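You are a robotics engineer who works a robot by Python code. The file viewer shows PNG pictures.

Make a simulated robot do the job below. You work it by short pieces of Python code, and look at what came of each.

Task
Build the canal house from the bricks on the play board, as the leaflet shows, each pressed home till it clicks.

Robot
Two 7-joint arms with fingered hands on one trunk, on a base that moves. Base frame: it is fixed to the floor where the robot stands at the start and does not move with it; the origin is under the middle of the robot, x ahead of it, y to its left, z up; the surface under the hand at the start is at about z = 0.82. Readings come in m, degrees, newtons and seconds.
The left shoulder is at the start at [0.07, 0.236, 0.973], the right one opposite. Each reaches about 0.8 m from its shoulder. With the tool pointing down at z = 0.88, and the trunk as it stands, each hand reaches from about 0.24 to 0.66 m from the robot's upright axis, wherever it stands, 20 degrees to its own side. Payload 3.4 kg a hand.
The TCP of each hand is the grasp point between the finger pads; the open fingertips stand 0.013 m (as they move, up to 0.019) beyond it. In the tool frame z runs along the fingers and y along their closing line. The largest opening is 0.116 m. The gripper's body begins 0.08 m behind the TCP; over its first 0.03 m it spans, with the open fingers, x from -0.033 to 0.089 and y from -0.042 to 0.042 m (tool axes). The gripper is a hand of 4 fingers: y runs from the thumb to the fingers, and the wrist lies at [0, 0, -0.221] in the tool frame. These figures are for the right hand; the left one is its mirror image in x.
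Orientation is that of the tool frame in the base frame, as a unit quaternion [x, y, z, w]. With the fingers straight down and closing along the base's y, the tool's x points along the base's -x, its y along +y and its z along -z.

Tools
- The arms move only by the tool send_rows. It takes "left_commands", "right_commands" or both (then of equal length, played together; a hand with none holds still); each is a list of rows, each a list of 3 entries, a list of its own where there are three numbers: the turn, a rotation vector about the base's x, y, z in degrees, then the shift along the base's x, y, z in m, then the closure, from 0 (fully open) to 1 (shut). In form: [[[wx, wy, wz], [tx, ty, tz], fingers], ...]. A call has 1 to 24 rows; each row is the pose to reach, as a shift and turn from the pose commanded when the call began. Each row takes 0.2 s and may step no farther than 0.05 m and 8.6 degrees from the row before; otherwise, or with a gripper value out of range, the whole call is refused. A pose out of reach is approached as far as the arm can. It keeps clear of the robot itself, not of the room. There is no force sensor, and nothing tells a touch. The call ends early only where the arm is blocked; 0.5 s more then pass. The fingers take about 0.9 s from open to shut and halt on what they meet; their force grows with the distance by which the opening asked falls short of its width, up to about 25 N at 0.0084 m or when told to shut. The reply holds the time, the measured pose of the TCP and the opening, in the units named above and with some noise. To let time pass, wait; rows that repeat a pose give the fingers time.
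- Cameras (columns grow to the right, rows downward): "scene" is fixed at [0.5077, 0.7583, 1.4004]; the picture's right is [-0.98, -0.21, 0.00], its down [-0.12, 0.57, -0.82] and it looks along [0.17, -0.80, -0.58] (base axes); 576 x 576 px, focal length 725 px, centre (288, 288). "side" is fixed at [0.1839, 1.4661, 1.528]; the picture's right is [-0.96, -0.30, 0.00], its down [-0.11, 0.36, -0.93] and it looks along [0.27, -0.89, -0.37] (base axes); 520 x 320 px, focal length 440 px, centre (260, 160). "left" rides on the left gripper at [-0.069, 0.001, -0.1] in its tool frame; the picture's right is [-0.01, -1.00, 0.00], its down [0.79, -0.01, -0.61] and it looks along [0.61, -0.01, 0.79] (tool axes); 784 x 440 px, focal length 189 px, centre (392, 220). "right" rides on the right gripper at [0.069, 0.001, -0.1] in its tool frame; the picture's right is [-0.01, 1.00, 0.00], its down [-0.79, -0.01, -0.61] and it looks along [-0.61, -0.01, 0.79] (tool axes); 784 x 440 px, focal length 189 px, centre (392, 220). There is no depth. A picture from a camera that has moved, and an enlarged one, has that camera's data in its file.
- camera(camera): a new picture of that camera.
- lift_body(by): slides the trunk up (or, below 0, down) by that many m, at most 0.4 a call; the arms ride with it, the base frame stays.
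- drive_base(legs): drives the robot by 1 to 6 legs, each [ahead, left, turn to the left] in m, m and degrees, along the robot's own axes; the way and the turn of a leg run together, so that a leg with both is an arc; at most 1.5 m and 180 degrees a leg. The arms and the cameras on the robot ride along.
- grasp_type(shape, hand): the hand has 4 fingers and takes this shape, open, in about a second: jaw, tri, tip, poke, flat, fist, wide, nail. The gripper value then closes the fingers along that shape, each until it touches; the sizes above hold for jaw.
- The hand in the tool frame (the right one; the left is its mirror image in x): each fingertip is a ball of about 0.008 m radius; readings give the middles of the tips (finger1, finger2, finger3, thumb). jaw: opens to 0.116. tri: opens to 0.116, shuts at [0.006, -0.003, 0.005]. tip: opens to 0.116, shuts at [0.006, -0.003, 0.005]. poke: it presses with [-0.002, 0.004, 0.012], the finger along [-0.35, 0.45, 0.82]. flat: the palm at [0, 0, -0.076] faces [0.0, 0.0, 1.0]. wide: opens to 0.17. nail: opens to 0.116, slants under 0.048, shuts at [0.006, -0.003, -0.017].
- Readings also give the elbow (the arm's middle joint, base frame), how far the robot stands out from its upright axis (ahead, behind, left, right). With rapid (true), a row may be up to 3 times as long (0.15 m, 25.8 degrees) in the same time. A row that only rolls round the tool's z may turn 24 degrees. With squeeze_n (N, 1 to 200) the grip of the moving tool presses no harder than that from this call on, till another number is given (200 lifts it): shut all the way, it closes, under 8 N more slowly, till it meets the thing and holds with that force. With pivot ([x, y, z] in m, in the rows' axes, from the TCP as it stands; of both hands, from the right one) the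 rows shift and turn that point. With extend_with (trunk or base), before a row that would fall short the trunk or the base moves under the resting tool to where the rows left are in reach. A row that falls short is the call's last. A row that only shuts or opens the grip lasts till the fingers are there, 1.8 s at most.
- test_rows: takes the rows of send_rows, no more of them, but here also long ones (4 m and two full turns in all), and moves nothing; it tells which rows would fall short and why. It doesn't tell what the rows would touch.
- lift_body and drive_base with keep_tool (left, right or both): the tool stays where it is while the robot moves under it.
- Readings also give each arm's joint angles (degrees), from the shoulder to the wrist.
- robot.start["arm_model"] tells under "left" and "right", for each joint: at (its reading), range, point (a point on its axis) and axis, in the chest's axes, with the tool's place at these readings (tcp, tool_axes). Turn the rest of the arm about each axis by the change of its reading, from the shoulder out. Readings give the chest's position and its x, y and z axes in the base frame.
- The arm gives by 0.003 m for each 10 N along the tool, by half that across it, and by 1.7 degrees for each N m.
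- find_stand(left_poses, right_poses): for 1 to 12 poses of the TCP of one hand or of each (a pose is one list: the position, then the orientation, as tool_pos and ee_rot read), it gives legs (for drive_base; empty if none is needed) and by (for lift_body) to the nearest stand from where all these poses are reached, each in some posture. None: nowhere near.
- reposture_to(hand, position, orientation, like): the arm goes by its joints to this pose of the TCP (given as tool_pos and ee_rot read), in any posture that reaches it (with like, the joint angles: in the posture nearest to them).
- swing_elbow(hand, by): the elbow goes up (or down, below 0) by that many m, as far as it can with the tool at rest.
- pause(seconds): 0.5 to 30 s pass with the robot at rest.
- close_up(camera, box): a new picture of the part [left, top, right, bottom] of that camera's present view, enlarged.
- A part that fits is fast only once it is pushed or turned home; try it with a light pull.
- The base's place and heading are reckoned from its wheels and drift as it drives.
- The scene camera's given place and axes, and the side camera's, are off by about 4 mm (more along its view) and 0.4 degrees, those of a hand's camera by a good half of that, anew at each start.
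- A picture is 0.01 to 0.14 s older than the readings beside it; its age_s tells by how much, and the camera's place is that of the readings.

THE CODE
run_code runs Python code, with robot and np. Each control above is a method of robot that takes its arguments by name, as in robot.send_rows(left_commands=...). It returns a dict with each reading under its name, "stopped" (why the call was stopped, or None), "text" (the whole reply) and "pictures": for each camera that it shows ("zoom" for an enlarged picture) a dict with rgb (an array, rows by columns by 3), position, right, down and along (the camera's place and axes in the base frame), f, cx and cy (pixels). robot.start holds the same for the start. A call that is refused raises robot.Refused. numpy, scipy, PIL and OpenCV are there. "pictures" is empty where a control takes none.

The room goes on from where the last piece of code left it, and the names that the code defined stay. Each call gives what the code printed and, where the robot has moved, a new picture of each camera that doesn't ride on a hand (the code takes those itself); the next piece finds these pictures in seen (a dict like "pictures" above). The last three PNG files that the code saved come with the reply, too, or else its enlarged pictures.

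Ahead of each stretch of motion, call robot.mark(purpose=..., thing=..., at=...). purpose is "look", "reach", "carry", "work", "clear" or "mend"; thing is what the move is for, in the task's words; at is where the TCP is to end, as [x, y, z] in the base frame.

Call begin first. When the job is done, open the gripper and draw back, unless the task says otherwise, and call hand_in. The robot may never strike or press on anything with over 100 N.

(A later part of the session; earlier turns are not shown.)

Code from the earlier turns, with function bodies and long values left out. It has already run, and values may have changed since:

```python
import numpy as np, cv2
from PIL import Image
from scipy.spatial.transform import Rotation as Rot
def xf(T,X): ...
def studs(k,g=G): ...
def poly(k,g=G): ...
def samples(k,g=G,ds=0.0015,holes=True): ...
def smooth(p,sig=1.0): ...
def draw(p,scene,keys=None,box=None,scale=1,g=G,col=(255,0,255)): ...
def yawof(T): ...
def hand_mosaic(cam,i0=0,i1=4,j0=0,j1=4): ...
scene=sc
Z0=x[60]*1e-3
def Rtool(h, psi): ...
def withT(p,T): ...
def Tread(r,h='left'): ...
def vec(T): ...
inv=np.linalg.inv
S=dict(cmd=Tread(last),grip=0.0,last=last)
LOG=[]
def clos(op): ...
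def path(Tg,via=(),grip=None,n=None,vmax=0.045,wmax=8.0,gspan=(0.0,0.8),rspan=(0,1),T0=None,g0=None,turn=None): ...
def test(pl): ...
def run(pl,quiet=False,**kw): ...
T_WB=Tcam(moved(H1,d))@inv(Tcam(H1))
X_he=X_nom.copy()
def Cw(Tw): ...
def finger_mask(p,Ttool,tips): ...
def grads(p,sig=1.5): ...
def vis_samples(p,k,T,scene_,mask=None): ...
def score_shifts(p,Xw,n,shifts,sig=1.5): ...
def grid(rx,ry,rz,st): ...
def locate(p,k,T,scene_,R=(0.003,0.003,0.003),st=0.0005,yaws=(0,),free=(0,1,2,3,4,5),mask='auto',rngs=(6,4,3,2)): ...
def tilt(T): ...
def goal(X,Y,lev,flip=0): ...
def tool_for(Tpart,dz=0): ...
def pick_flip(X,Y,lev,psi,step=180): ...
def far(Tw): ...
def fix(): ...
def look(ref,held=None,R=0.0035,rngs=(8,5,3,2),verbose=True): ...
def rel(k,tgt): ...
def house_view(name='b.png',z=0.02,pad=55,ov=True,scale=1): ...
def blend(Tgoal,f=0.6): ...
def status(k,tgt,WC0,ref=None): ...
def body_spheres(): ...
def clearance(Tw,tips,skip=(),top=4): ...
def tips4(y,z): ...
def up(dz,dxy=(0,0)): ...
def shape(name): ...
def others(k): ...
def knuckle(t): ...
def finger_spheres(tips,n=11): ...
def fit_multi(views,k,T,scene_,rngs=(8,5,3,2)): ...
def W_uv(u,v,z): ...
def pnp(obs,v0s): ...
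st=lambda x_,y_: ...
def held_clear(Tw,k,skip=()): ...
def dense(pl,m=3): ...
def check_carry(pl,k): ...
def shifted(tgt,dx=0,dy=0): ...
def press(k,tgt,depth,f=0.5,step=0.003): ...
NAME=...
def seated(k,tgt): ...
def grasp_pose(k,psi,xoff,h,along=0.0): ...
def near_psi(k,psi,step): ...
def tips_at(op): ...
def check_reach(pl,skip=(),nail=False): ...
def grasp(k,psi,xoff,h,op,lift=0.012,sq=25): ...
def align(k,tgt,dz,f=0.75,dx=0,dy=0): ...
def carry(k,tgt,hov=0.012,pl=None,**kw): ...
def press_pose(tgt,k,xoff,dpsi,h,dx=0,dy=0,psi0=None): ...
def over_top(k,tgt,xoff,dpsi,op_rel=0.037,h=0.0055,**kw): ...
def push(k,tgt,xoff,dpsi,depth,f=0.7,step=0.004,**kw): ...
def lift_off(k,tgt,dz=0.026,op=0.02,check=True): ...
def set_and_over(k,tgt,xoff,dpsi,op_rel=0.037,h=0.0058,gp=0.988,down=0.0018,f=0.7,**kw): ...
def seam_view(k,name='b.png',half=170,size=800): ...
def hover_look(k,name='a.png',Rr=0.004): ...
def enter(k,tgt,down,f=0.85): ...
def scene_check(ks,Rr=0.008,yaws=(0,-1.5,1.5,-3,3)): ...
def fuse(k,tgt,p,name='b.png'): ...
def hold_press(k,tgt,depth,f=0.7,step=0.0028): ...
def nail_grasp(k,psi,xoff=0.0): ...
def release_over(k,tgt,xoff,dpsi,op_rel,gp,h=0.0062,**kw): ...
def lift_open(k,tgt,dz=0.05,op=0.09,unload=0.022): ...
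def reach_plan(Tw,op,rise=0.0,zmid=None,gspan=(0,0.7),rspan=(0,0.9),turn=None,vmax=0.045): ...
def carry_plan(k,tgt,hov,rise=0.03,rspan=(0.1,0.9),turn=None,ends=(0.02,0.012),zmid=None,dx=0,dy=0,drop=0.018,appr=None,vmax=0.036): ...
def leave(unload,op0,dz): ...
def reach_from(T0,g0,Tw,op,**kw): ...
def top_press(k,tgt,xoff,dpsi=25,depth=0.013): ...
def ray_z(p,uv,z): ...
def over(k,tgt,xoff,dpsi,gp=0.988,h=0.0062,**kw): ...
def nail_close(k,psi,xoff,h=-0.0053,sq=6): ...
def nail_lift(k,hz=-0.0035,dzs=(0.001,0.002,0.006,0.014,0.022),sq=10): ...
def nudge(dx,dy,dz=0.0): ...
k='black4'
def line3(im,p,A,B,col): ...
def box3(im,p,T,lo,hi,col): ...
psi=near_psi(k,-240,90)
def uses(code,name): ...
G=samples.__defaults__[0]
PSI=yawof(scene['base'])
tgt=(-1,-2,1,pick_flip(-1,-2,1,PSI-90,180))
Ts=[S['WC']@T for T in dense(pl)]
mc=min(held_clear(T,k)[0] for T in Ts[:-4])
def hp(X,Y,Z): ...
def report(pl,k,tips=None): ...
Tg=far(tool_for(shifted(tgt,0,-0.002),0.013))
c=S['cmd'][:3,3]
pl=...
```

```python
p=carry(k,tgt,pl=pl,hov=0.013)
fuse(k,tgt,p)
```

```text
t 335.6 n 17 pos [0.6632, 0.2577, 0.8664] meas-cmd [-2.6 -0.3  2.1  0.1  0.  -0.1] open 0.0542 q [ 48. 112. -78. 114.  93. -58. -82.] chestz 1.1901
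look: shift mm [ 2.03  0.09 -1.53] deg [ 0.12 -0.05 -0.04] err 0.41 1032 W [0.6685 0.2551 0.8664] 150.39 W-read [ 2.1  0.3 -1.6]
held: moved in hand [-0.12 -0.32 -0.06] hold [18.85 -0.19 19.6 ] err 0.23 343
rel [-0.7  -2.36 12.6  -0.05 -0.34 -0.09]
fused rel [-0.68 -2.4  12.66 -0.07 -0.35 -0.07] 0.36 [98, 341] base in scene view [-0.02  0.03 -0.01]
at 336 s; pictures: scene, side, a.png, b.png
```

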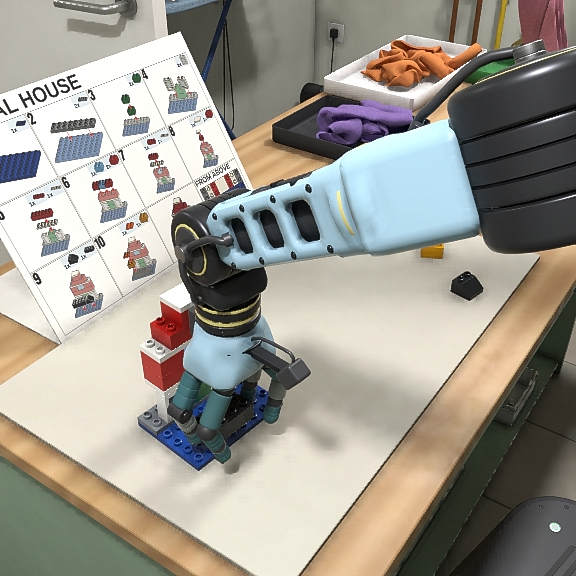

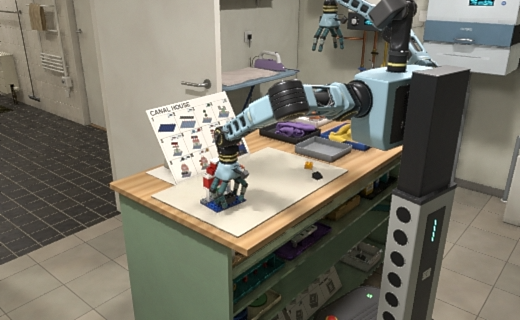

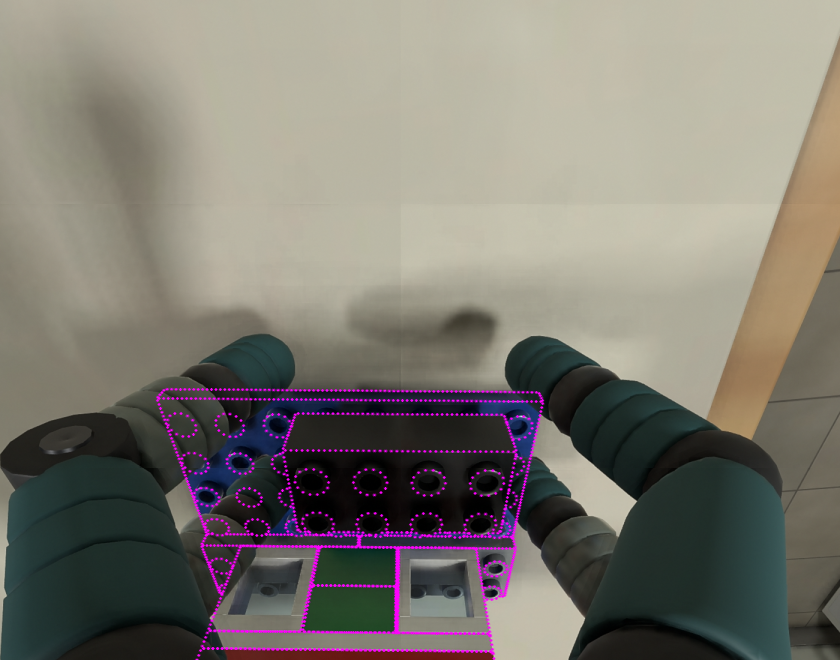

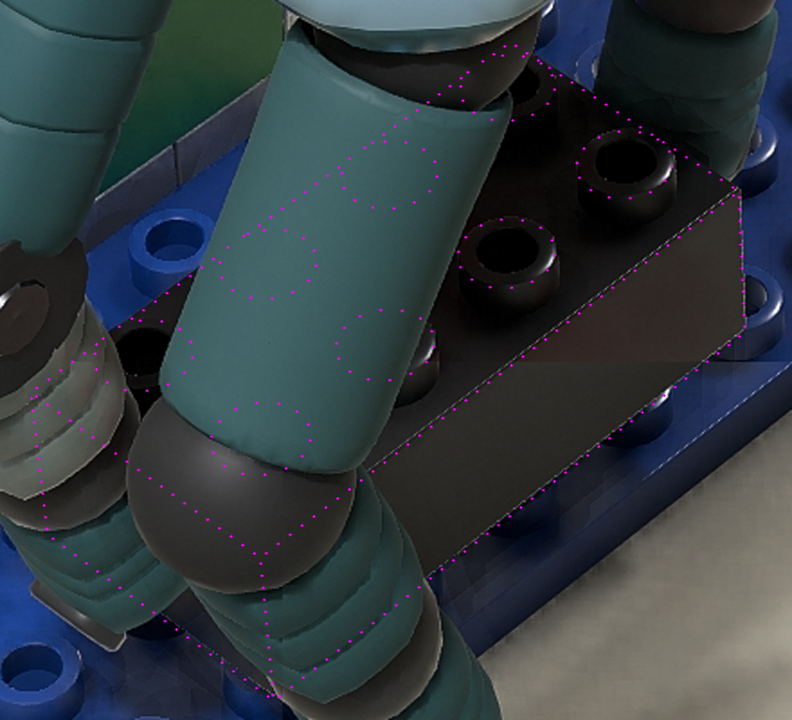

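```python
p=align(k,tgt,0.0058,f=0.85); fuse(k,tgt,p)
```

```text
rel [-0.02 -0.91  5.73 -0.11 -0.24 -0.08] hold [18.7 -0.1 19.5]
fused rel [ 0.01 -0.98  5.81 -0.2  -0.28 -0.05] 0.37 [94, 344] base in scene view [-0.01  0.05 -0.01]
at 337 s; pictures: scene, side, b.png
```

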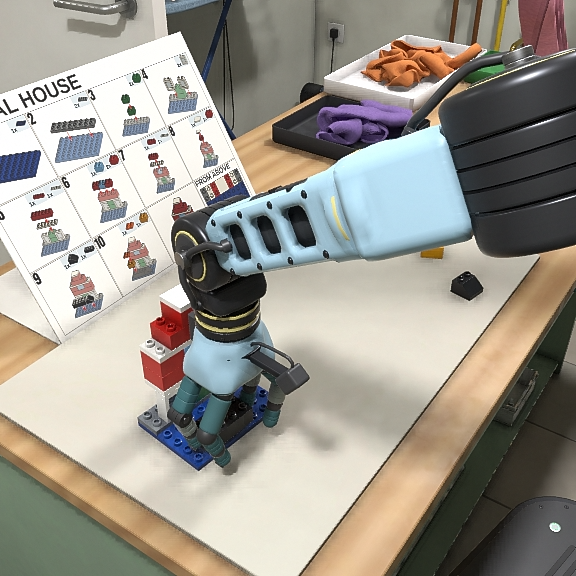

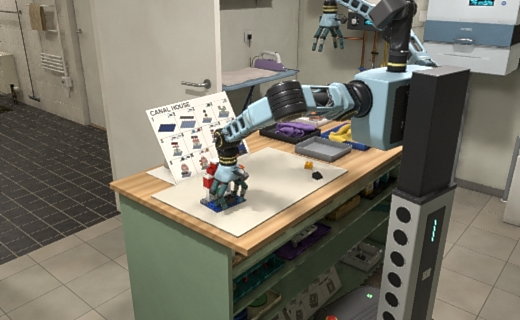

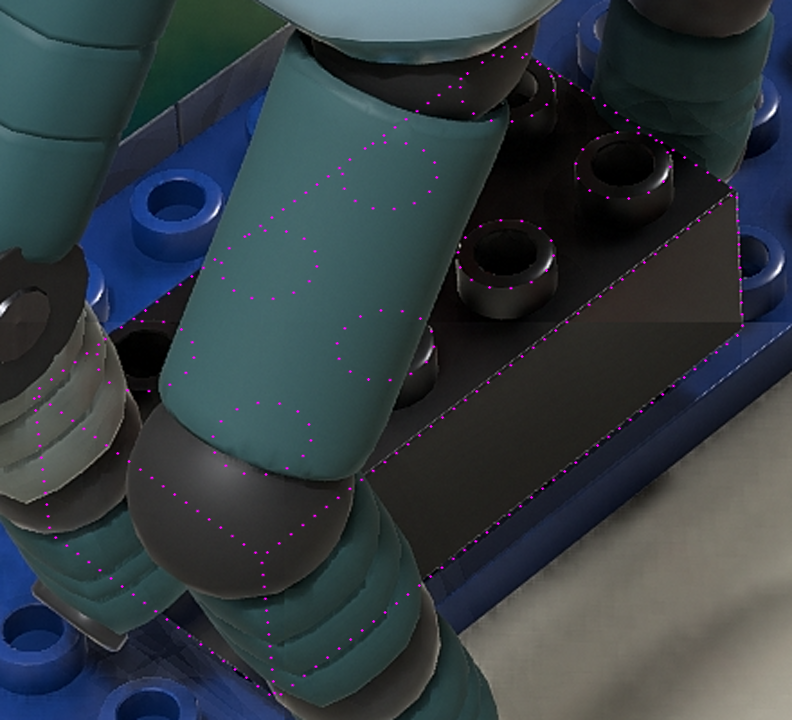

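```python
p=enter(k,tgt,0.0024,f=0.95); fuse(k,tgt,p)
```

```text
rel [-0.05  0.32  2.95 -0.05 -0.15 -0.04] give [ 0.1 -0.   0.5] hold [18.9 -0.1 19.4] tips [[-0.0181, 0.0338, 0.0042], [0.0194, 0.0374, 0.0046], [0.0184, -0.0361, 0.0058], [-0.0193, -0.0339, 0.0041]]
fused rel [ 0.03  0.1   3.18 -0.17 -0.28 -0.06] 0.32 [89, 337] base in scene view [-0.46  0.06 -0.24]
at 338 s; pictures: scene, side, b.png
```

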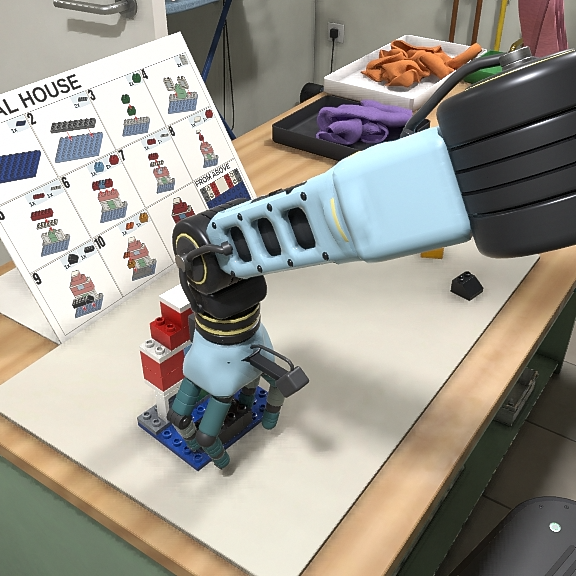

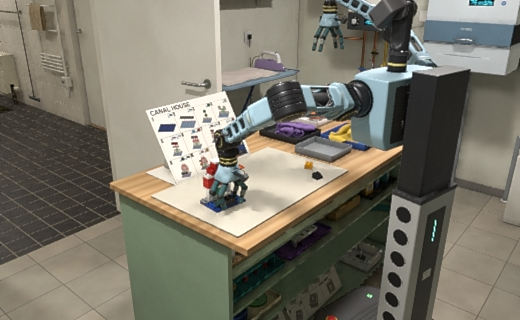

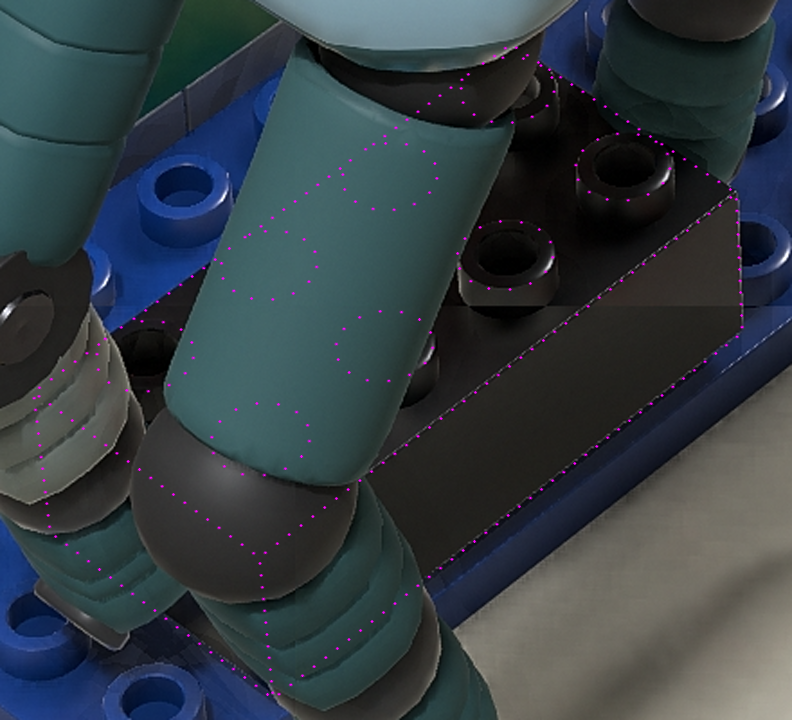

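```python
kwp=dict(psi0=yawof(scene['base'])-90)
print(clearance(press_pose(tgt,k,0.019,25,-0.005,**kwp),tips4(0.008,0.005),skip=[k]))
r=run([(up(0),clos(0.098))]); print(r['left_fingertips'])
if min(abs(t[1]) for t in r['left_fingertips'])>0.048:
    p=over(k,tgt,0.019,25,**kwp)
    fuse(k,tgt,p)
```

```text
[(14.8, 'tile'), (16.1, 'redB'), (20.7, 'base'), (20.9, 'red6')]
t 339.4 n 1 pos [0.6655, 0.2576, 0.8546] meas-cmd [-2.5  1.7  0.6 -0.2  0.1 -0.2] open 0.0972 q [ 47. 111. -79. 114.  92. -56. -82.] chestz 1.1901
[[-0.0192, 0.0567, 0.0043], [0.0187, 0.056, 0.0046], [0.019, -0.0553, 0.0053], [-0.019, -0.0565, 0.0037]]
t 341.2 n 6 pos [0.6634, 0.2483, 0.878] meas-cmd [-2.2  0.4  0.7 -0.1 -0.2 -0.1] open 0.0488 q [ 47. 113. -75. 117.  93. -61. -55.] chestz 1.1878
[[-0.0182, 0.0342, 0.005], [0.0194, 0.0328, 0.0053], [0.0187, -0.0337, 0.0049], [-0.0191, -0.0318, 0.0047]]
rel [ 0.12  0.09  2.65  0.48 -0.01  0.15] 0.29 404 tool off [-0.4 -0.8 -0.7]
fused rel [ 0.13 -0.01  2.78  0.39  0.05  0.15] 0.32 [136, 405] base in scene view [-0.49  0.09 -0.24]
at 343 s; pictures: scene, side, b.png
```

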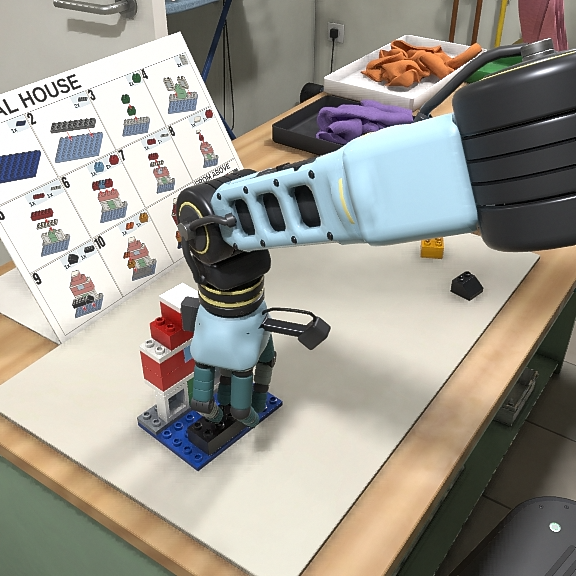

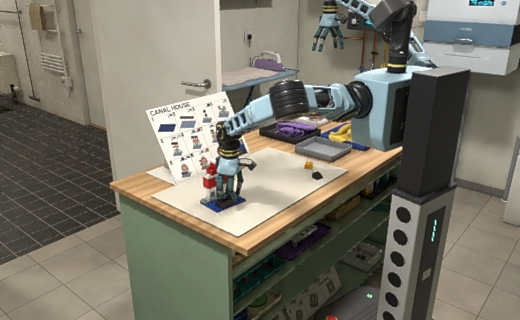

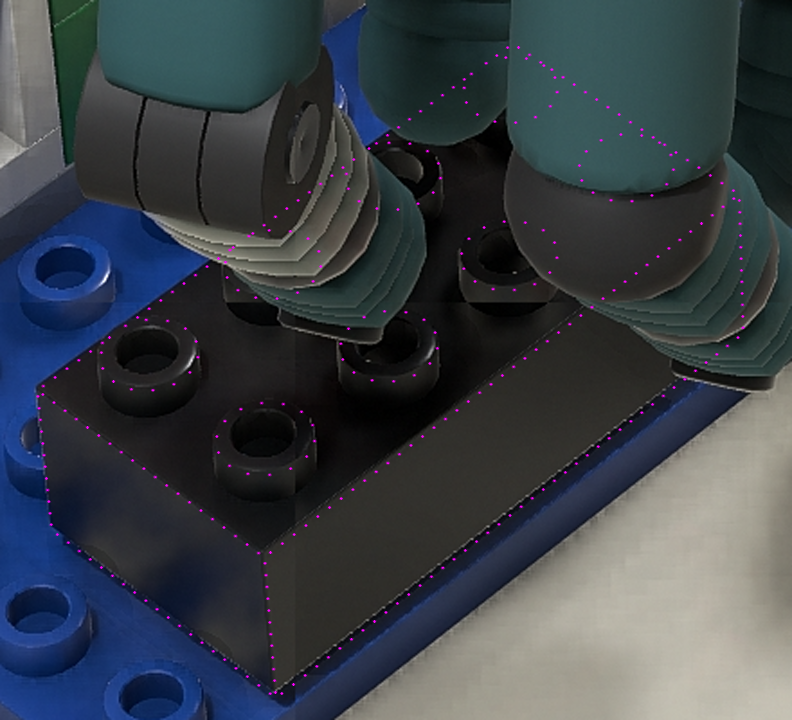

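```python
p=push(k,tgt,0.019,25,0.016,f=0.7,step=0.0035,**kwp); fuse(k,tgt,p)
```

```text
t 344.6 n 7 pos [0.6636, 0.2477, 0.8675] meas-cmd [-2.1 -0.8 11.7  0.1 -1.   0. ] open 0.0003 q [ 46. 111. -76. 115.  92. -59. -54.] chestz 1.1868
rel [ 0.21 -0.1  -0.24  0.31  0.16  0.03] 0.27 101 give [ 0.5 -0.6 10.6] TCP over stud tops 10.1 [[-0.0183, 0.0075, 0.0046], [0.0195, 0.0035, 0.0029], [0.0191, -0.0054, 0.0037], [-0.0191, -0.0028, 0.0035]]
fused rel [ 0.27  0.41 -0.3   0.39 -0.22  0.24] 0.43 [154, 83] base in scene view [-0.5   0.05 -0.23]
at 345 s; pictures: scene, side, a.png, b.png
```

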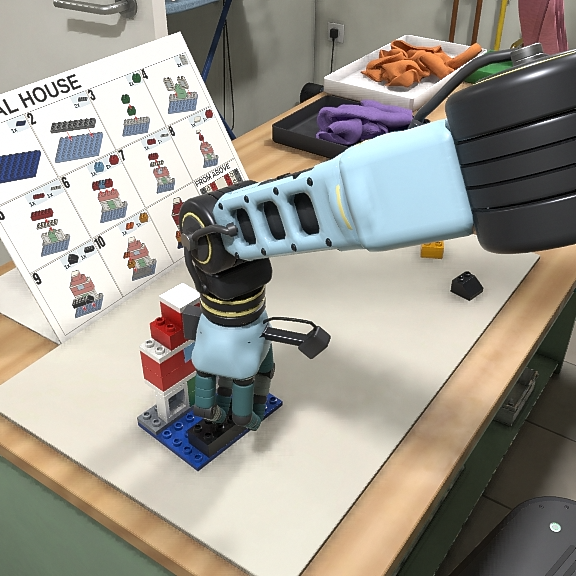

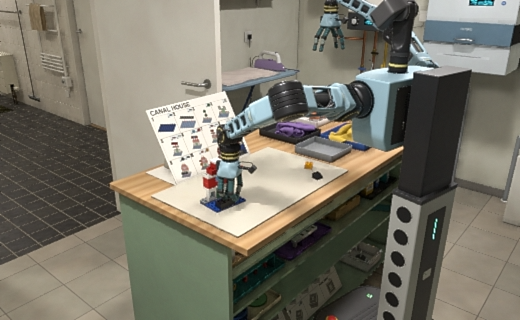

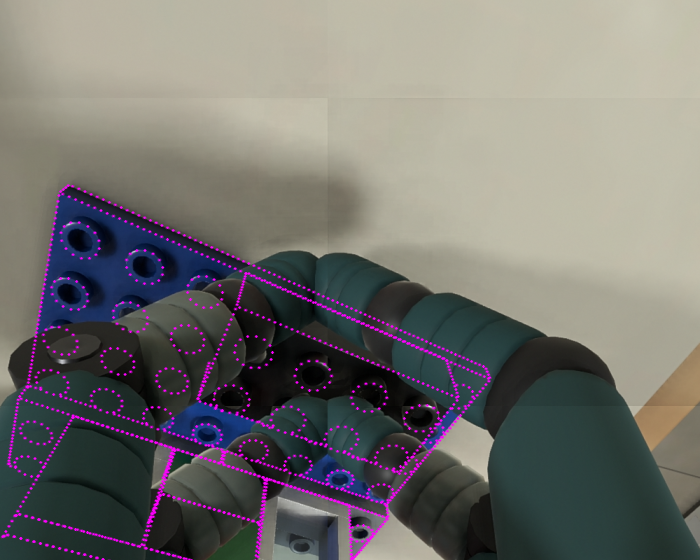

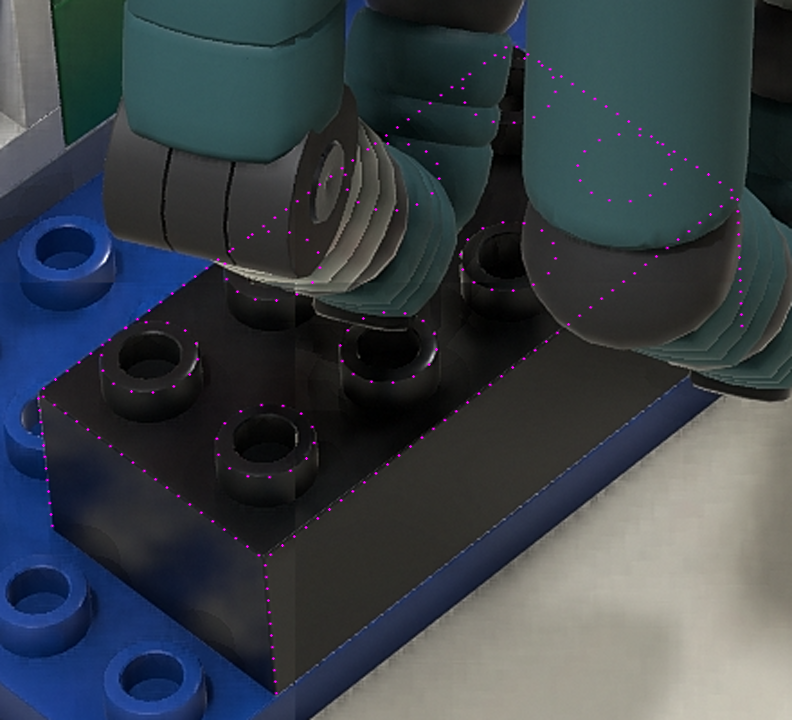

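```python
def cap_yz(uv,xcap):
    d=X_he[:3,:3]@np.array([(uv[0]-p['cx'])/p['f'],(uv[1]-p['cy'])/p['f'],1]); o=X_he[:3,3]
    return ((o+d*(xcap-o[0])/d[0])*1e3).round(1)
obs={'tip 20.6':((1100+5/0.7,300+355/0.7),None),'tip 29.2':((800+148/0.6,200+375/0.6),(800+80/0.6,200+388/0.6)),'tip 46.2':((800+102/0.6,200+385/0.6),(800+32/0.6,200+398/0.6)),'tip 7.5':((1100+75/0.7,300+347/0.7),(1100+10/0.7,300+362/0.7)),'tip 19.1':((900+127/0.6,100+425/0.6),(900+67/0.6,100+441/0.6))}
for xc in (-0.028,-0.030,-0.032):
    print(xc,{n:(cap_yz(a,xc)[1:].tolist(), None if b is None else cap_yz(b,xc)[1:].tolist()) for n,(a,b) in obs.items()})
for y in (0.0075,0.0191,0.0206,0.0292,0.0462):
    Sp=finger_spheres(tips4(y,0.0045)); i=(Sp[:,1]+Sp[:,3]).argmax(); print(y,(Sp[i]*1e3).round(1))
```

```text
-0.028 {'tip 20.6': ([44.9, -37.2], None), 'tip 29.2': ([49.0, -40.4], [57.2, -44.1]), 'tip 46.2': ([54.4, -43.3], [62.4, -46.7]), 'tip 7.5': ([36.0, -34.9], [43.4, -39.0]), 'tip 19.1': ([44.4, -37.4], [51.3, -42.1])}
-0.03 {'tip 20.6': ([42.7, -40.4], None), 'tip 29.2': ([46.6, -43.4], [54.3, -46.9]), 'tip 46.2': ([51.7, -46.1], [59.3, -49.4]), 'tip 7.5': ([34.2, -38.2], [41.2, -42.1]), 'tip 19.1': ([42.1, -40.6], [48.7, -45.1])}
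-0.032 {'tip 20.6': ([40.4, -43.5], None), 'tip 29.2': ([44.1, -46.5], [51.4, -49.8]), 'tip 46.2': ([49.0, -49.0], [56.1, -52.1]), 'tip 7.5': ([32.4, -41.5], [39.0, -45.1]), 'tip 19.1': ([39.9, -43.7], [46.1, -48.0])}
0.0075 [-19.   38.9 -36.3  11. ]
0.0191 [-19.   45.5 -39.6  11. ]
0.0206 [-19.   46.3 -40.1  11. ]
0.0292 [-19.   49.8 -42.6  11. ]
0.0462 [-19.   54.  -46.4  11. ]
at 345 s; pictures: none, as the robot has not moved
```

```python
seated(k,tgt)
S['cmd0']=S['cmd'].copy(); S['W0']=S['WCfree']@S['cmd']
def lean_pose(Tpart,beta,xg=-0.005,zc=0.0156,dz=0.0):
    """far finger pair across the part's y, hand leaning beta towards the part's -y; camera on the part's +x side"""
    R=Rot.from_rotvec(Tpart[:3,0]*np.radians(beta)).as_matrix()@Rtool('left',yawof(Tpart))
    T=np.eye(4); T[:3,:3]=R; T[:3,3]=xf(Tpart,np.array([[xg,0,zc]]))[0]+[0,0,dz]-R@np.array([0.019,0,0.0045]); return T
k='slope'
Tw=lean_pose(scene[k],10,dz=0.029)
g=S['grip']; pl0=[(up(0.008),g),(up(0.016),g),(up(0.025),g)]
T0=pl0[-1][0]; Tg=far(Tw)
pl1=path(Tg,via=[hp(0.012,-0.072,0.083),hp(0.2,-0.095,0.088),Tg[:3,3]+(hp(0.2,-0.095,0.088)-Tg[:3,3])*[0.12,0.12,0]+[0,0,0.018]],grip=clos(0.041),gspan=(0.05,0.5),rspan=(0.15,0.9),T0=T0,g0=g)
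print(len(pl1),test(pl0+pl1).split('\n')[0])
print([clearance(S['WC']@T,tips_at(0.116*(1-g)),top=1)[0] for T,g in pl0+pl1])
print(clearance(lean_pose(scene[k],10),tips_at(0.041),skip=[k]))
# at the house
for al in (12,14,16):
    Tt_=lean_pose(goal(2,-2,1),al,dz=0.003)
    print(al,[clearance(Tt_,[[-0.019,0.006,0.002],[0.019,y,0.004],[0.019,-y,0.004],[-0.019,-0.006,0.002]] if y<0.025 else tips4(y,0.005),skip=[k,'black4'],top=2) for y in (0.0217,0.028)])
print(robot.find_stand(left_poses=[list(far(Tt_)[:3,3])+list(Rot.from_matrix(far(Tt_)[:3,:3]).as_quat())])['text'])
```

```text
13 left hand would fall short: row 9, 10, 11, 12, 13, 14, 15, 16 (row 9: joint 4 at its end (1 is at the shoulder); short by 0.027 m and 2.0 degrees; another posture of the arm reaches the last pose; with extend_with the robot looks for a place from which the rows are in reach)
[(-1.4, 'black4'), (6.6, 'black4'), (15.6, 'black4'), (21.9, 'black4'), (34.6, 'red4'), (50.8, 'black4'), (63.7, 'black4'), (77.6, 'base'), (98.0, 'base'), (128.9, 'base'), (110.5, 'slope'), (76.8, 'slope'), (50.2, 'slope'), (39.6, 'slope'), (22.8, 'slope'), (15.3, 'slope')]
[(60.0, 'yellow'), (263.2, 'orange'), (268.8, 'base'), (282.2, 'grayB')]
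12 [[(0.6, 'redC'), (0.8, 'red6')], [(-1.0, 'redC'), (-0.2, 'red6')]]
14 [[(2.5, 'redC'), (2.9, 'red6')], [(1.0, 'redC'), (2.1, 'red6')]]
16 [[(4.4, 'redC'), (5.1, 'red6')], [(3.0, 'redC'), (4.0, 'red6')]]
legs: []
by: 0.0
at 345 s; pictures: scene, side
```

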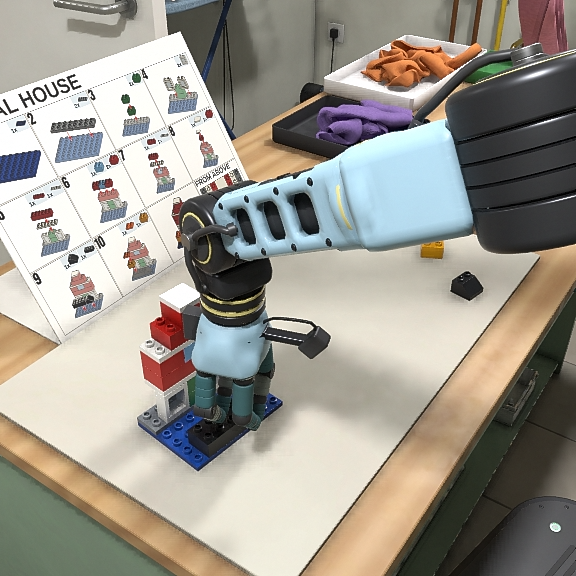

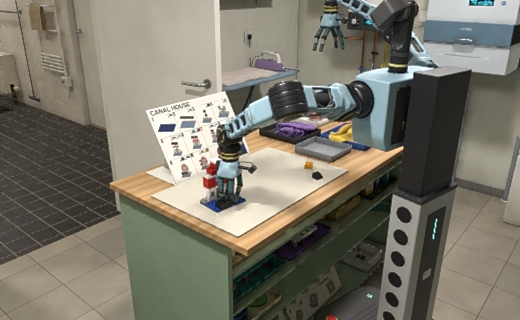

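```python
am=robot.start['arm_model']['left']
print(am if len(str(am))<2500 else str(am)[:2500])
r=S['last']; print(r['chest position'],r['chest axes'],r['left_elbow'])
def pose7(T): return [float(v) for v in T[:3,3]]+[float(v) for v in Rot.from_matrix(T[:3,:3]).as_quat()]
print(robot.find_stand(left_poses=[pose7(far(lean_pose(scene[k],10))),pose7(far(lean_pose(scene[k],10,dz=0.03))),pose7(far(lean_pose(goal(2,-2,1),15)))])['text'])
```

```text
{'at': [167.5, 22.09, -146.67, 63.13, 151.87, -115.17, 108.33], 'range': [[-66.0, 170.0], [-23.0, 147.0], [-147.0, 147.0], [2.0, 144.0], [-164.0, 164.0], [-115.0, 115.0], [-172.0, 172.0]], 'point': [[0.0675, 0.169, 0.0003], [0.0675, 0.2359, 0.0003], [0.0837, 0.2667, 0.0746], [0.1464, 0.3241, 0.2486], [0.2235, 0.3127, 0.3131], [0.4004, 0.254, 0.4018], [0.4007, 0.254, 0.3468]], 'axis': [[0.0, -1.0, -0.0002], [-0.9769, 0.0, 0.2139], [-0.1982, -0.3759, -0.9052], [0.4695, 0.7742, -0.4243], [-0.8571, 0.2842, -0.4297], [-0.3141, -0.9494, -0.0015], [-0.0051, 0.0, 1.0]], 'slides': [False, False, False, False, False, False, False], 'tcp': [0.4015, 0.254, 0.1804], 'tool_axes': [[-1.0, -0.0004, -0.0051], [-0.0004, 1.0, 0.0], [0.0051, 0.0, -1.0]]}
[0.1425, -0.0153, 1.1868] [[0.8317, -0.5552, 0.0], [0.5552, 0.8317, 0.0017], [-0.001, -0.0014, 1.0]] [0.4398, 0.3898, 1.241]
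legs: []
by: 0.0
at 345 s; pictures: scene, side
```

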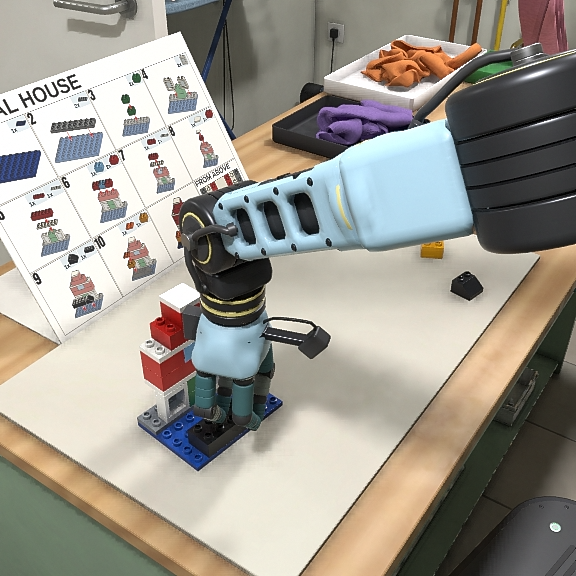

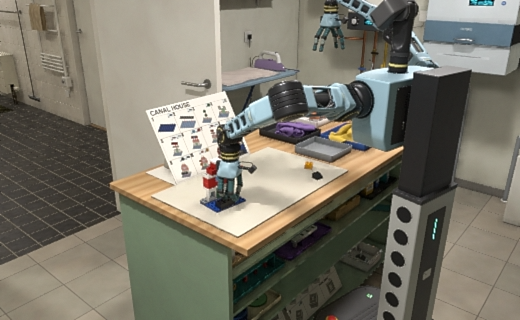

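```python
ch=np.array(r['chest position']); Rc=np.array(r['chest axes']).T; SH=ch+Rc@np.array([0.0675,0.2359,0]); print(SH)
def wd(T): return round(float(np.linalg.norm(xf(T,np.array([[0,0,-0.221]]))[0]-SH)),3)
print('now',wd(S['cmd']),r['left_joint angles'][3],'grasp',wd(far(lean_pose(scene[k],10))),'hover',wd(Tg),'place',wd(far(lean_pose(goal(2,-2,1),15))))
print(xf(inv(scene['base']),Tw[None,:3,3]))
for vias in ([(0.02,-0.066,0.08),(0.12,-0.045,0.082),(0.25,-0.025,0.08),(0.355,-0.075,0.062)],[(0.02,-0.066,0.08),(0.12,-0.045,0.082),(0.25,-0.0,0.08),(0.365,-0.07,0.062)]):
    pl1=path(Tg,via=[hp(*v) for v in vias],grip=clos(0.041),gspan=(0.05,0.5),rspan=(0.2,0.95),T0=T0,g0=g)
    print(len(pl1),test(pl0+pl1).split('\n')[0]); print([wd(T) for T,_ in pl1])
    print([clearance(S['WC']@T,tips_at(0.116*(1-g_)),top=1)[0] for T,g_ in pl1])
```

```text
[0.3296 0.1434 1.1872]
now 0.37 115.2 grasp 0.252 hover 0.24 place 0.309
[[ 0.3919 -0.1029  0.049 ]]
13 every row is in reach
[0.357, 0.338, 0.311, 0.296, 0.285, 0.279, 0.277, 0.273, 0.261, 0.25, 0.243, 0.24, 0.24]
[(21.3, 'black4'), (34.1, 'red4'), (43.3, 'black4'), (53.4, 'redC'), (56.5, 'whiteB'), (75.8, 'whiteB'), (109.1, 'whiteB'), (101.9, 'slope'), (65.2, 'slope'), (39.4, 'slope'), (30.1, 'slope'), (20.7, 'slope'), (15.3, 'slope')]
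14 every row is in reach
[0.358, 0.34, 0.314, 0.297, 0.287, 0.286, 0.291, 0.299, 0.292, 0.275, 0.259, 0.247, 0.242, 0.24]
[(20.7, 'black4'), (32.9, 'red4'), (42.8, 'whiteB'), (55.9, 'red6'), (54.8, 'whiteB'), (66.1, 'whiteB'), (92.7, 'whiteB'), (125.5, 'slope'), (90.4, 'slope'), (56.1, 'slope'), (37.5, 'slope'), (30.2, 'slope'), (19.7, 'slope'), (15.3, 'slope')]
at 345 s; pictures: scene, side
```

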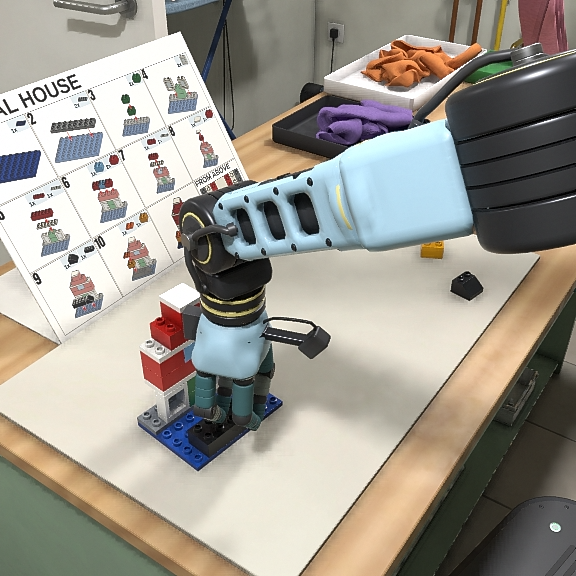

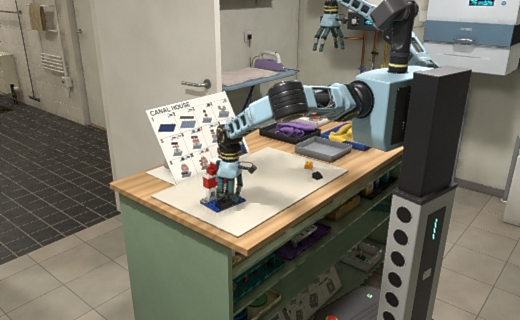

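```python
vias=[(0.02,-0.066,0.08),(0.12,-0.045,0.082),(0.25,-0.025,0.08),(0.355,-0.075,0.062)]
pl1=path(Tg,via=[hp(*v) for v in vias],grip=clos(0.041),gspan=(0.05,0.5),rspan=(0.2,0.95),T0=T0,g0=g)
robot.mark(purpose='reach',thing=NAME[k],at=[float(v) for v in Tg[:3,3]-[0,0,0.029]])
r=run(pl0+pl1); print(r['left_fingertips'],r['left_elbow'])
Sv=scene_check(['black4','tile']); Image.fromarray(draw(Sv,scene,keys=[],scale=0.6)).save('b.png')
p=hover_look(k)
```

```text
t 349.0 n 16 pos [0.4231, -0.0754, 0.8787] meas-cmd [-2.8  0.2  3.  -0.1  0.1  0.1] open 0.0416 q [ 47.  54. -74. 144.  61. -88.  -4.] chestz 1.1888
[[-0.0189, 0.0289, 0.0053], [0.0194, 0.0275, 0.004], [0.0189, -0.0279, 0.0039], [-0.0195, -0.0295, 0.0046]] [0.5615, 0.238, 1.0742]
base moved [-0.42  0.08 -0.25] 0.29 847
  black4 height over seat mm -0.02 err 0.25 424
  tile height over seat mm 0.45 err 0.4 126
look: shift mm [ 0.58 -3.07  1.73] deg [0.88 0.54 0.56] err 0.22 310 W [ 0.4235 -0.0773  0.8807] 147.08 W-read [ 0.1 -1.1  0.5]
slope moved [ 0.68  0.2  -0.02] err 0.33 188 in tool [14.6 -8.7 51.9]
at 349 s; pictures: scene, side, b.png, a.png
```

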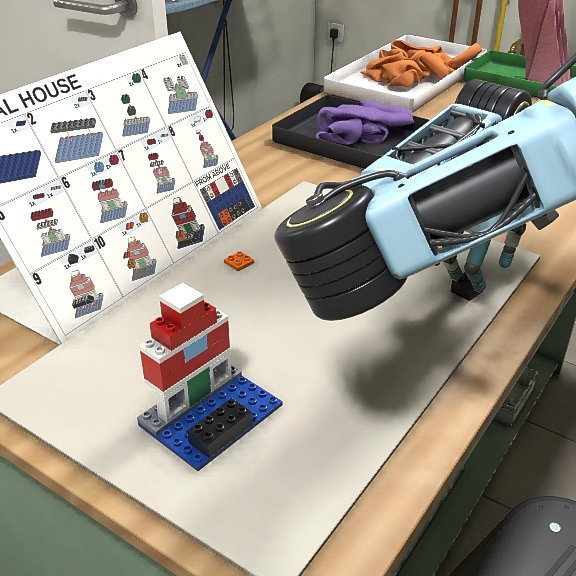

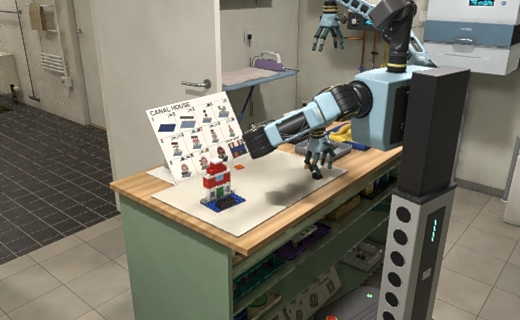

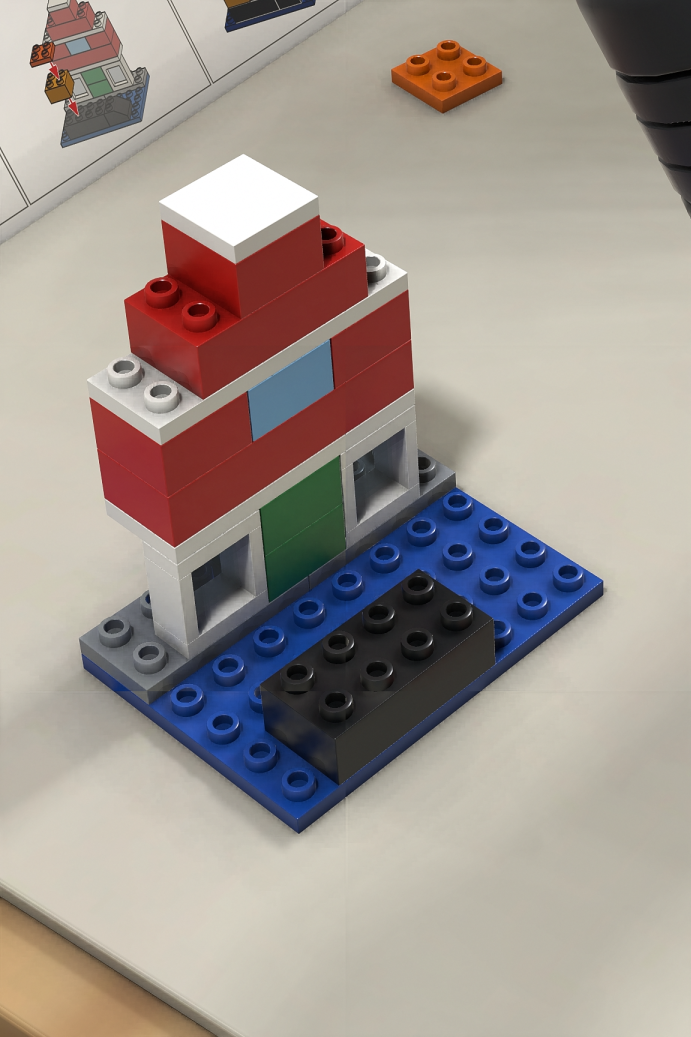

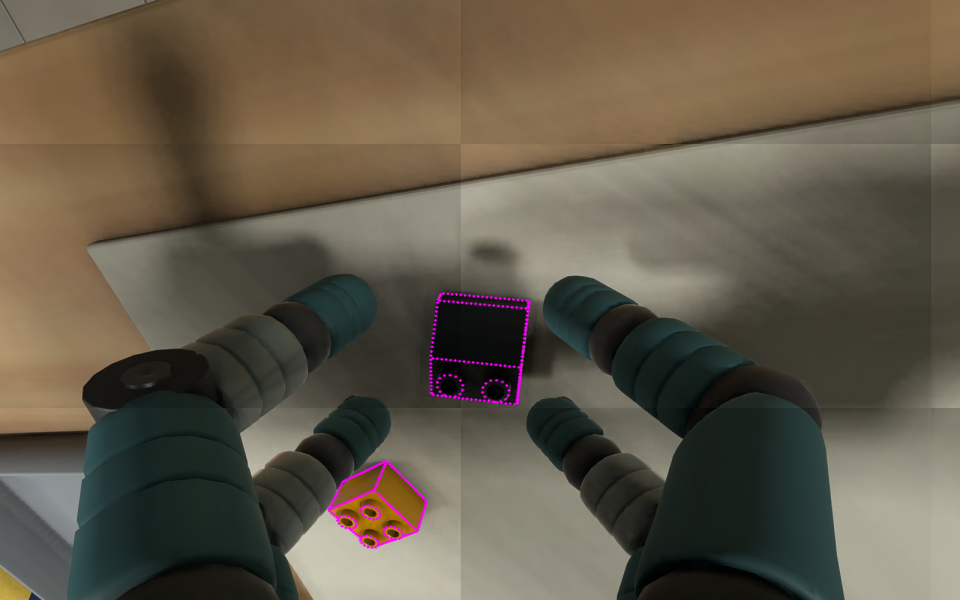

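```python
T6,e,n=locate(p,k,scene[k],scene,R=(0.001,0.001,0.002)); print('6dof',vec(inv(scene[k])@T6).round(2),e,n)
Tr=T_WB@Tread(S['last'])
print('fit vs read',vec(inv(Tr)@S['W']).round(2))
print('earlier fits vs read (tool axes)'); 
for L_ in LOG[-40::5]:
    print(vec(inv(T_WB@L_['read'])@L_['fit']@inv(X_he)).round(2), (((L_['fit']@inv(X_he))[:3,3]-(T_WB@L_['read'])[:3,3])*1e3).round(1))
```

```text
6dof [ 0.87 -0.05  1.55 -0.16 -0.52  0.02] 0.16523505218454732 207
fit vs read [ 0.72  0.91 -0.33  0.6  -0.04 -0.49]
earlier fits vs read (tool axes)
[ 0.94  1.17 -0.07 -0.23 -0.09  0.01] [1.5 0.2 0.1]
[ 1.06  1.08  0.92 -0.18 -0.06  0.16] [ 1.5  0.4 -0.9]
[ 1.31  1.1   1.23 -0.2  -0.17  0.08] [ 1.6  0.6 -1.2]
[ 2.02  0.78  1.71 -0.28 -0.13  0.12] [ 1.7  1.4 -1.7]
[ 1.2   1.13  1.06 -0.2  -0.1   0.1 ] [ 1.6  0.5 -1.1]
[ 1.47  1.24  0.4  -0.14  0.04  0.23] [ 1.9  0.4 -0.4]
[ 1.65  1.71  1.28 -0.12 -0.03  0.16] [ 2.3  0.6 -1.3]
[ 1.79 -0.17  2.08 -0.12  0.15 -0.01] [ 1.6 -0.8 -2.1]
at 349 s; pictures: none, as the robot has not moved
```

```python
Toff=np.eye(4); Toff[:3,3]=[0.0014,0.0011,0.0011]; Toff[:3,:3]=Rot.from_rotvec(np.radians([-0.2,-0.1,0.1])).as_matrix()
Wn=Tr@Toff; Trel=inv(S['W'])@T6; Tn=Wn@Trel; print('slope by corrected pose: z',round((Tn[2,3]-Z0)*1e3,2),'tilt',tilt(Tn).round(2))
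mk=p['mask']; p=withT(p,Wn@X_he); p['mask']=mk
Tf=scene[k].copy(); Tf[:2,3]=Tn[:2,3]
T2,e,n=locate(p,k,Tf,scene,R=(0.002,0.002,0),yaws=(0,-1,1),free=(0,1,5)); print(vec(inv(scene[k])@T2).round(2),e,n)
scene[k]=T2; S['W']=Wn; S['WC']=Wn@inv(S['cmd']); fix()
Tw=lean_pose(scene[k],10); Tg=Cw(Tw); print(((Tg[:3,3]-S['cmd'][:3,3])*1e3).round(1))
pl=path(Tg,n=4); print(test(pl).split('\n')[0])
r=run(pl,squeeze_n=15); print(r['left_fingertips'])
p=hand_mosaic('left',0,4,0,3); smooth(p); grads(p); W1=T_WB@Tread(S['last'])@Toff; p=withT(p,W1@X_he); p['mask']=finger_mask(p,W1,r['left_fingertips'])
T6,e,n=locate(p,k,scene[k],scene,R=(0.002,0.002,0.002))
balls=xf(inv(T6)@W1,np.array(r['left_fingertips'])); print('balls in slope frame',(balls*1e3).round(1).tolist(),e,n)
sc2=dict(scene); sc2[k]=T6
Image.fromarray(draw(p,sc2,box=[1100,300,2100,1100],scale=0.7)).save('a.png')
```

```text
slope by corrected pose: z 0.19 tilt [-0.27  0.75]
[-0.04  1.12  0.    0.    0.   -0.28] 0.2088383366288947 205
[  0.1   0.5 -31.3]
every row is in reach
t 350.2 n 4 pos [0.4224, -0.0753, 0.8471] meas-cmd [-3.6 -0.2  2.7 -0.1  0.  -0. ] open 0.0416 q [ 44.  54. -78. 141.  55. -84.  -7.] chestz 1.1888
[[-0.0189, 0.0289, 0.0053], [0.0194, 0.0275, 0.004], [0.0189, -0.0279, 0.0039], [-0.0195, -0.0295, 0.0046]]
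balls in slope frame [[33.1, 28.3, 19.0], [-5.2, 26.5, 20.4], [-4.4, -28.2, 11.8], [34.0, -29.5, 10.5]] 0.16659647388207804 207
at 350 s; pictures: scene, side, a.png
```

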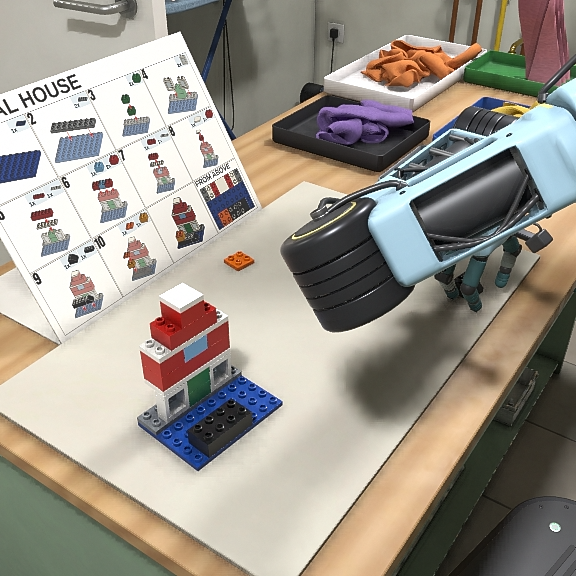

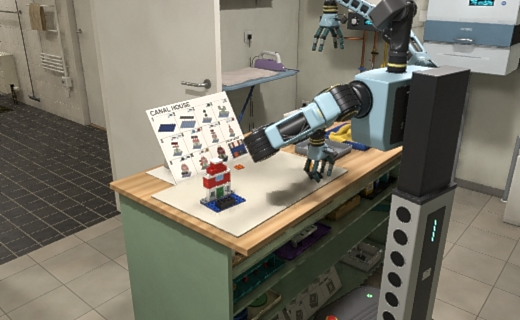

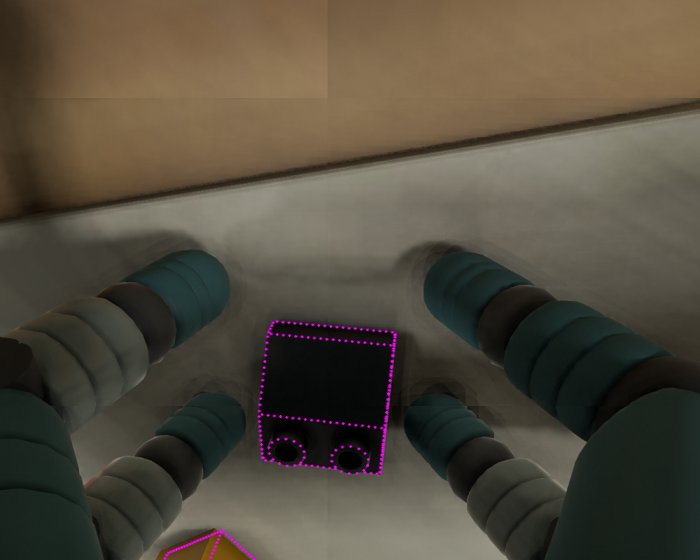

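```python
S['hold']=inv(W1)@T6
r=run([(up(0),1.0)]); print(r['left_fingertips'])
robot.mark(purpose='carry',thing=NAME[k],at=[float(v) for v in up(0.015)[:3,3]])
r=run(path(up(0.015),n=2)); print(r['left_fingertips'])
def look_held(k,R=(0.002,0.002,0.003)):
    p=hand_mosaic('left',0,4,0,3); smooth(p); grads(p); W1=T_WB@Tread(S['last'])@Toff; p=withT(p,W1@X_he); p['mask']=finger_mask(p,W1,S['last']['left_fingertips'])
    T6,e,n=locate(p,k,W1@S['hold'],{q:v for q,v in scene.items() if q!=k},R=R)
    print('moved in hand',vec(inv(W1@S['hold'])@T6).round(2),round(e,2),n)
    S['hold']=inv(W1)@T6; scene[k]=T6; S['W']=W1; S['WC']=W1@inv(S['cmd']); fix()
    print('balls',(xf(inv(S['hold']),np.array(S['last']['left_fingertips']))*1e3).round(1).tolist(),'height',round((T6[2,3]-Z0)*1e3,1),'tilt',tilt(T6).round(2))
    return p
p=look_held(k)
im=draw(p,scene,box=[1250,500,1950,1100],scale=1.2); Image.fromarray((255*(im/255.)**0.6).astype(np.uint8)).save('a.png')
```

```text
t 355.4 n 1 pos [0.4225, -0.0754, 0.8474] meas-cmd [-3.5 -0.3  3.  -0.1  0.  -0. ] open 0.0057 q [ 44.  54. -77. 141.  55. -84.  -6.] chestz 1.1888
[[-0.0194, 0.0062, 0.0054], [0.0195, 0.021, 0.0041], [0.0189, -0.0214, 0.0047], [-0.0193, -0.005, 0.0034]]
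t 356.5 n 2 pos [0.4242, -0.0731, 0.8615] meas-cmd [-1.8  2.   2.1 -0.1  0.  -0. ] open 0.0057 q [ 46.  54. -76. 143.  57. -86.  -6.] chestz 1.1888
[[-0.0194, 0.0062, 0.0054], [0.0195, 0.021, 0.0041], [0.0189, -0.0214, 0.0047], [-0.0193, -0.005, 0.0034]]
moved in hand [ 0.24 -0.05  0.29  1.36  0.04  1.18] 0.32 108
balls [[33.6, 5.7, 14.9], [-5.1, 20.7, 18.5], [-5.1, -21.3, 12.3], [33.3, -5.7, 15.4]] height 14.5 tilt [-1.69  1.69]
at 356 s; pictures: scene, side, a.png
```

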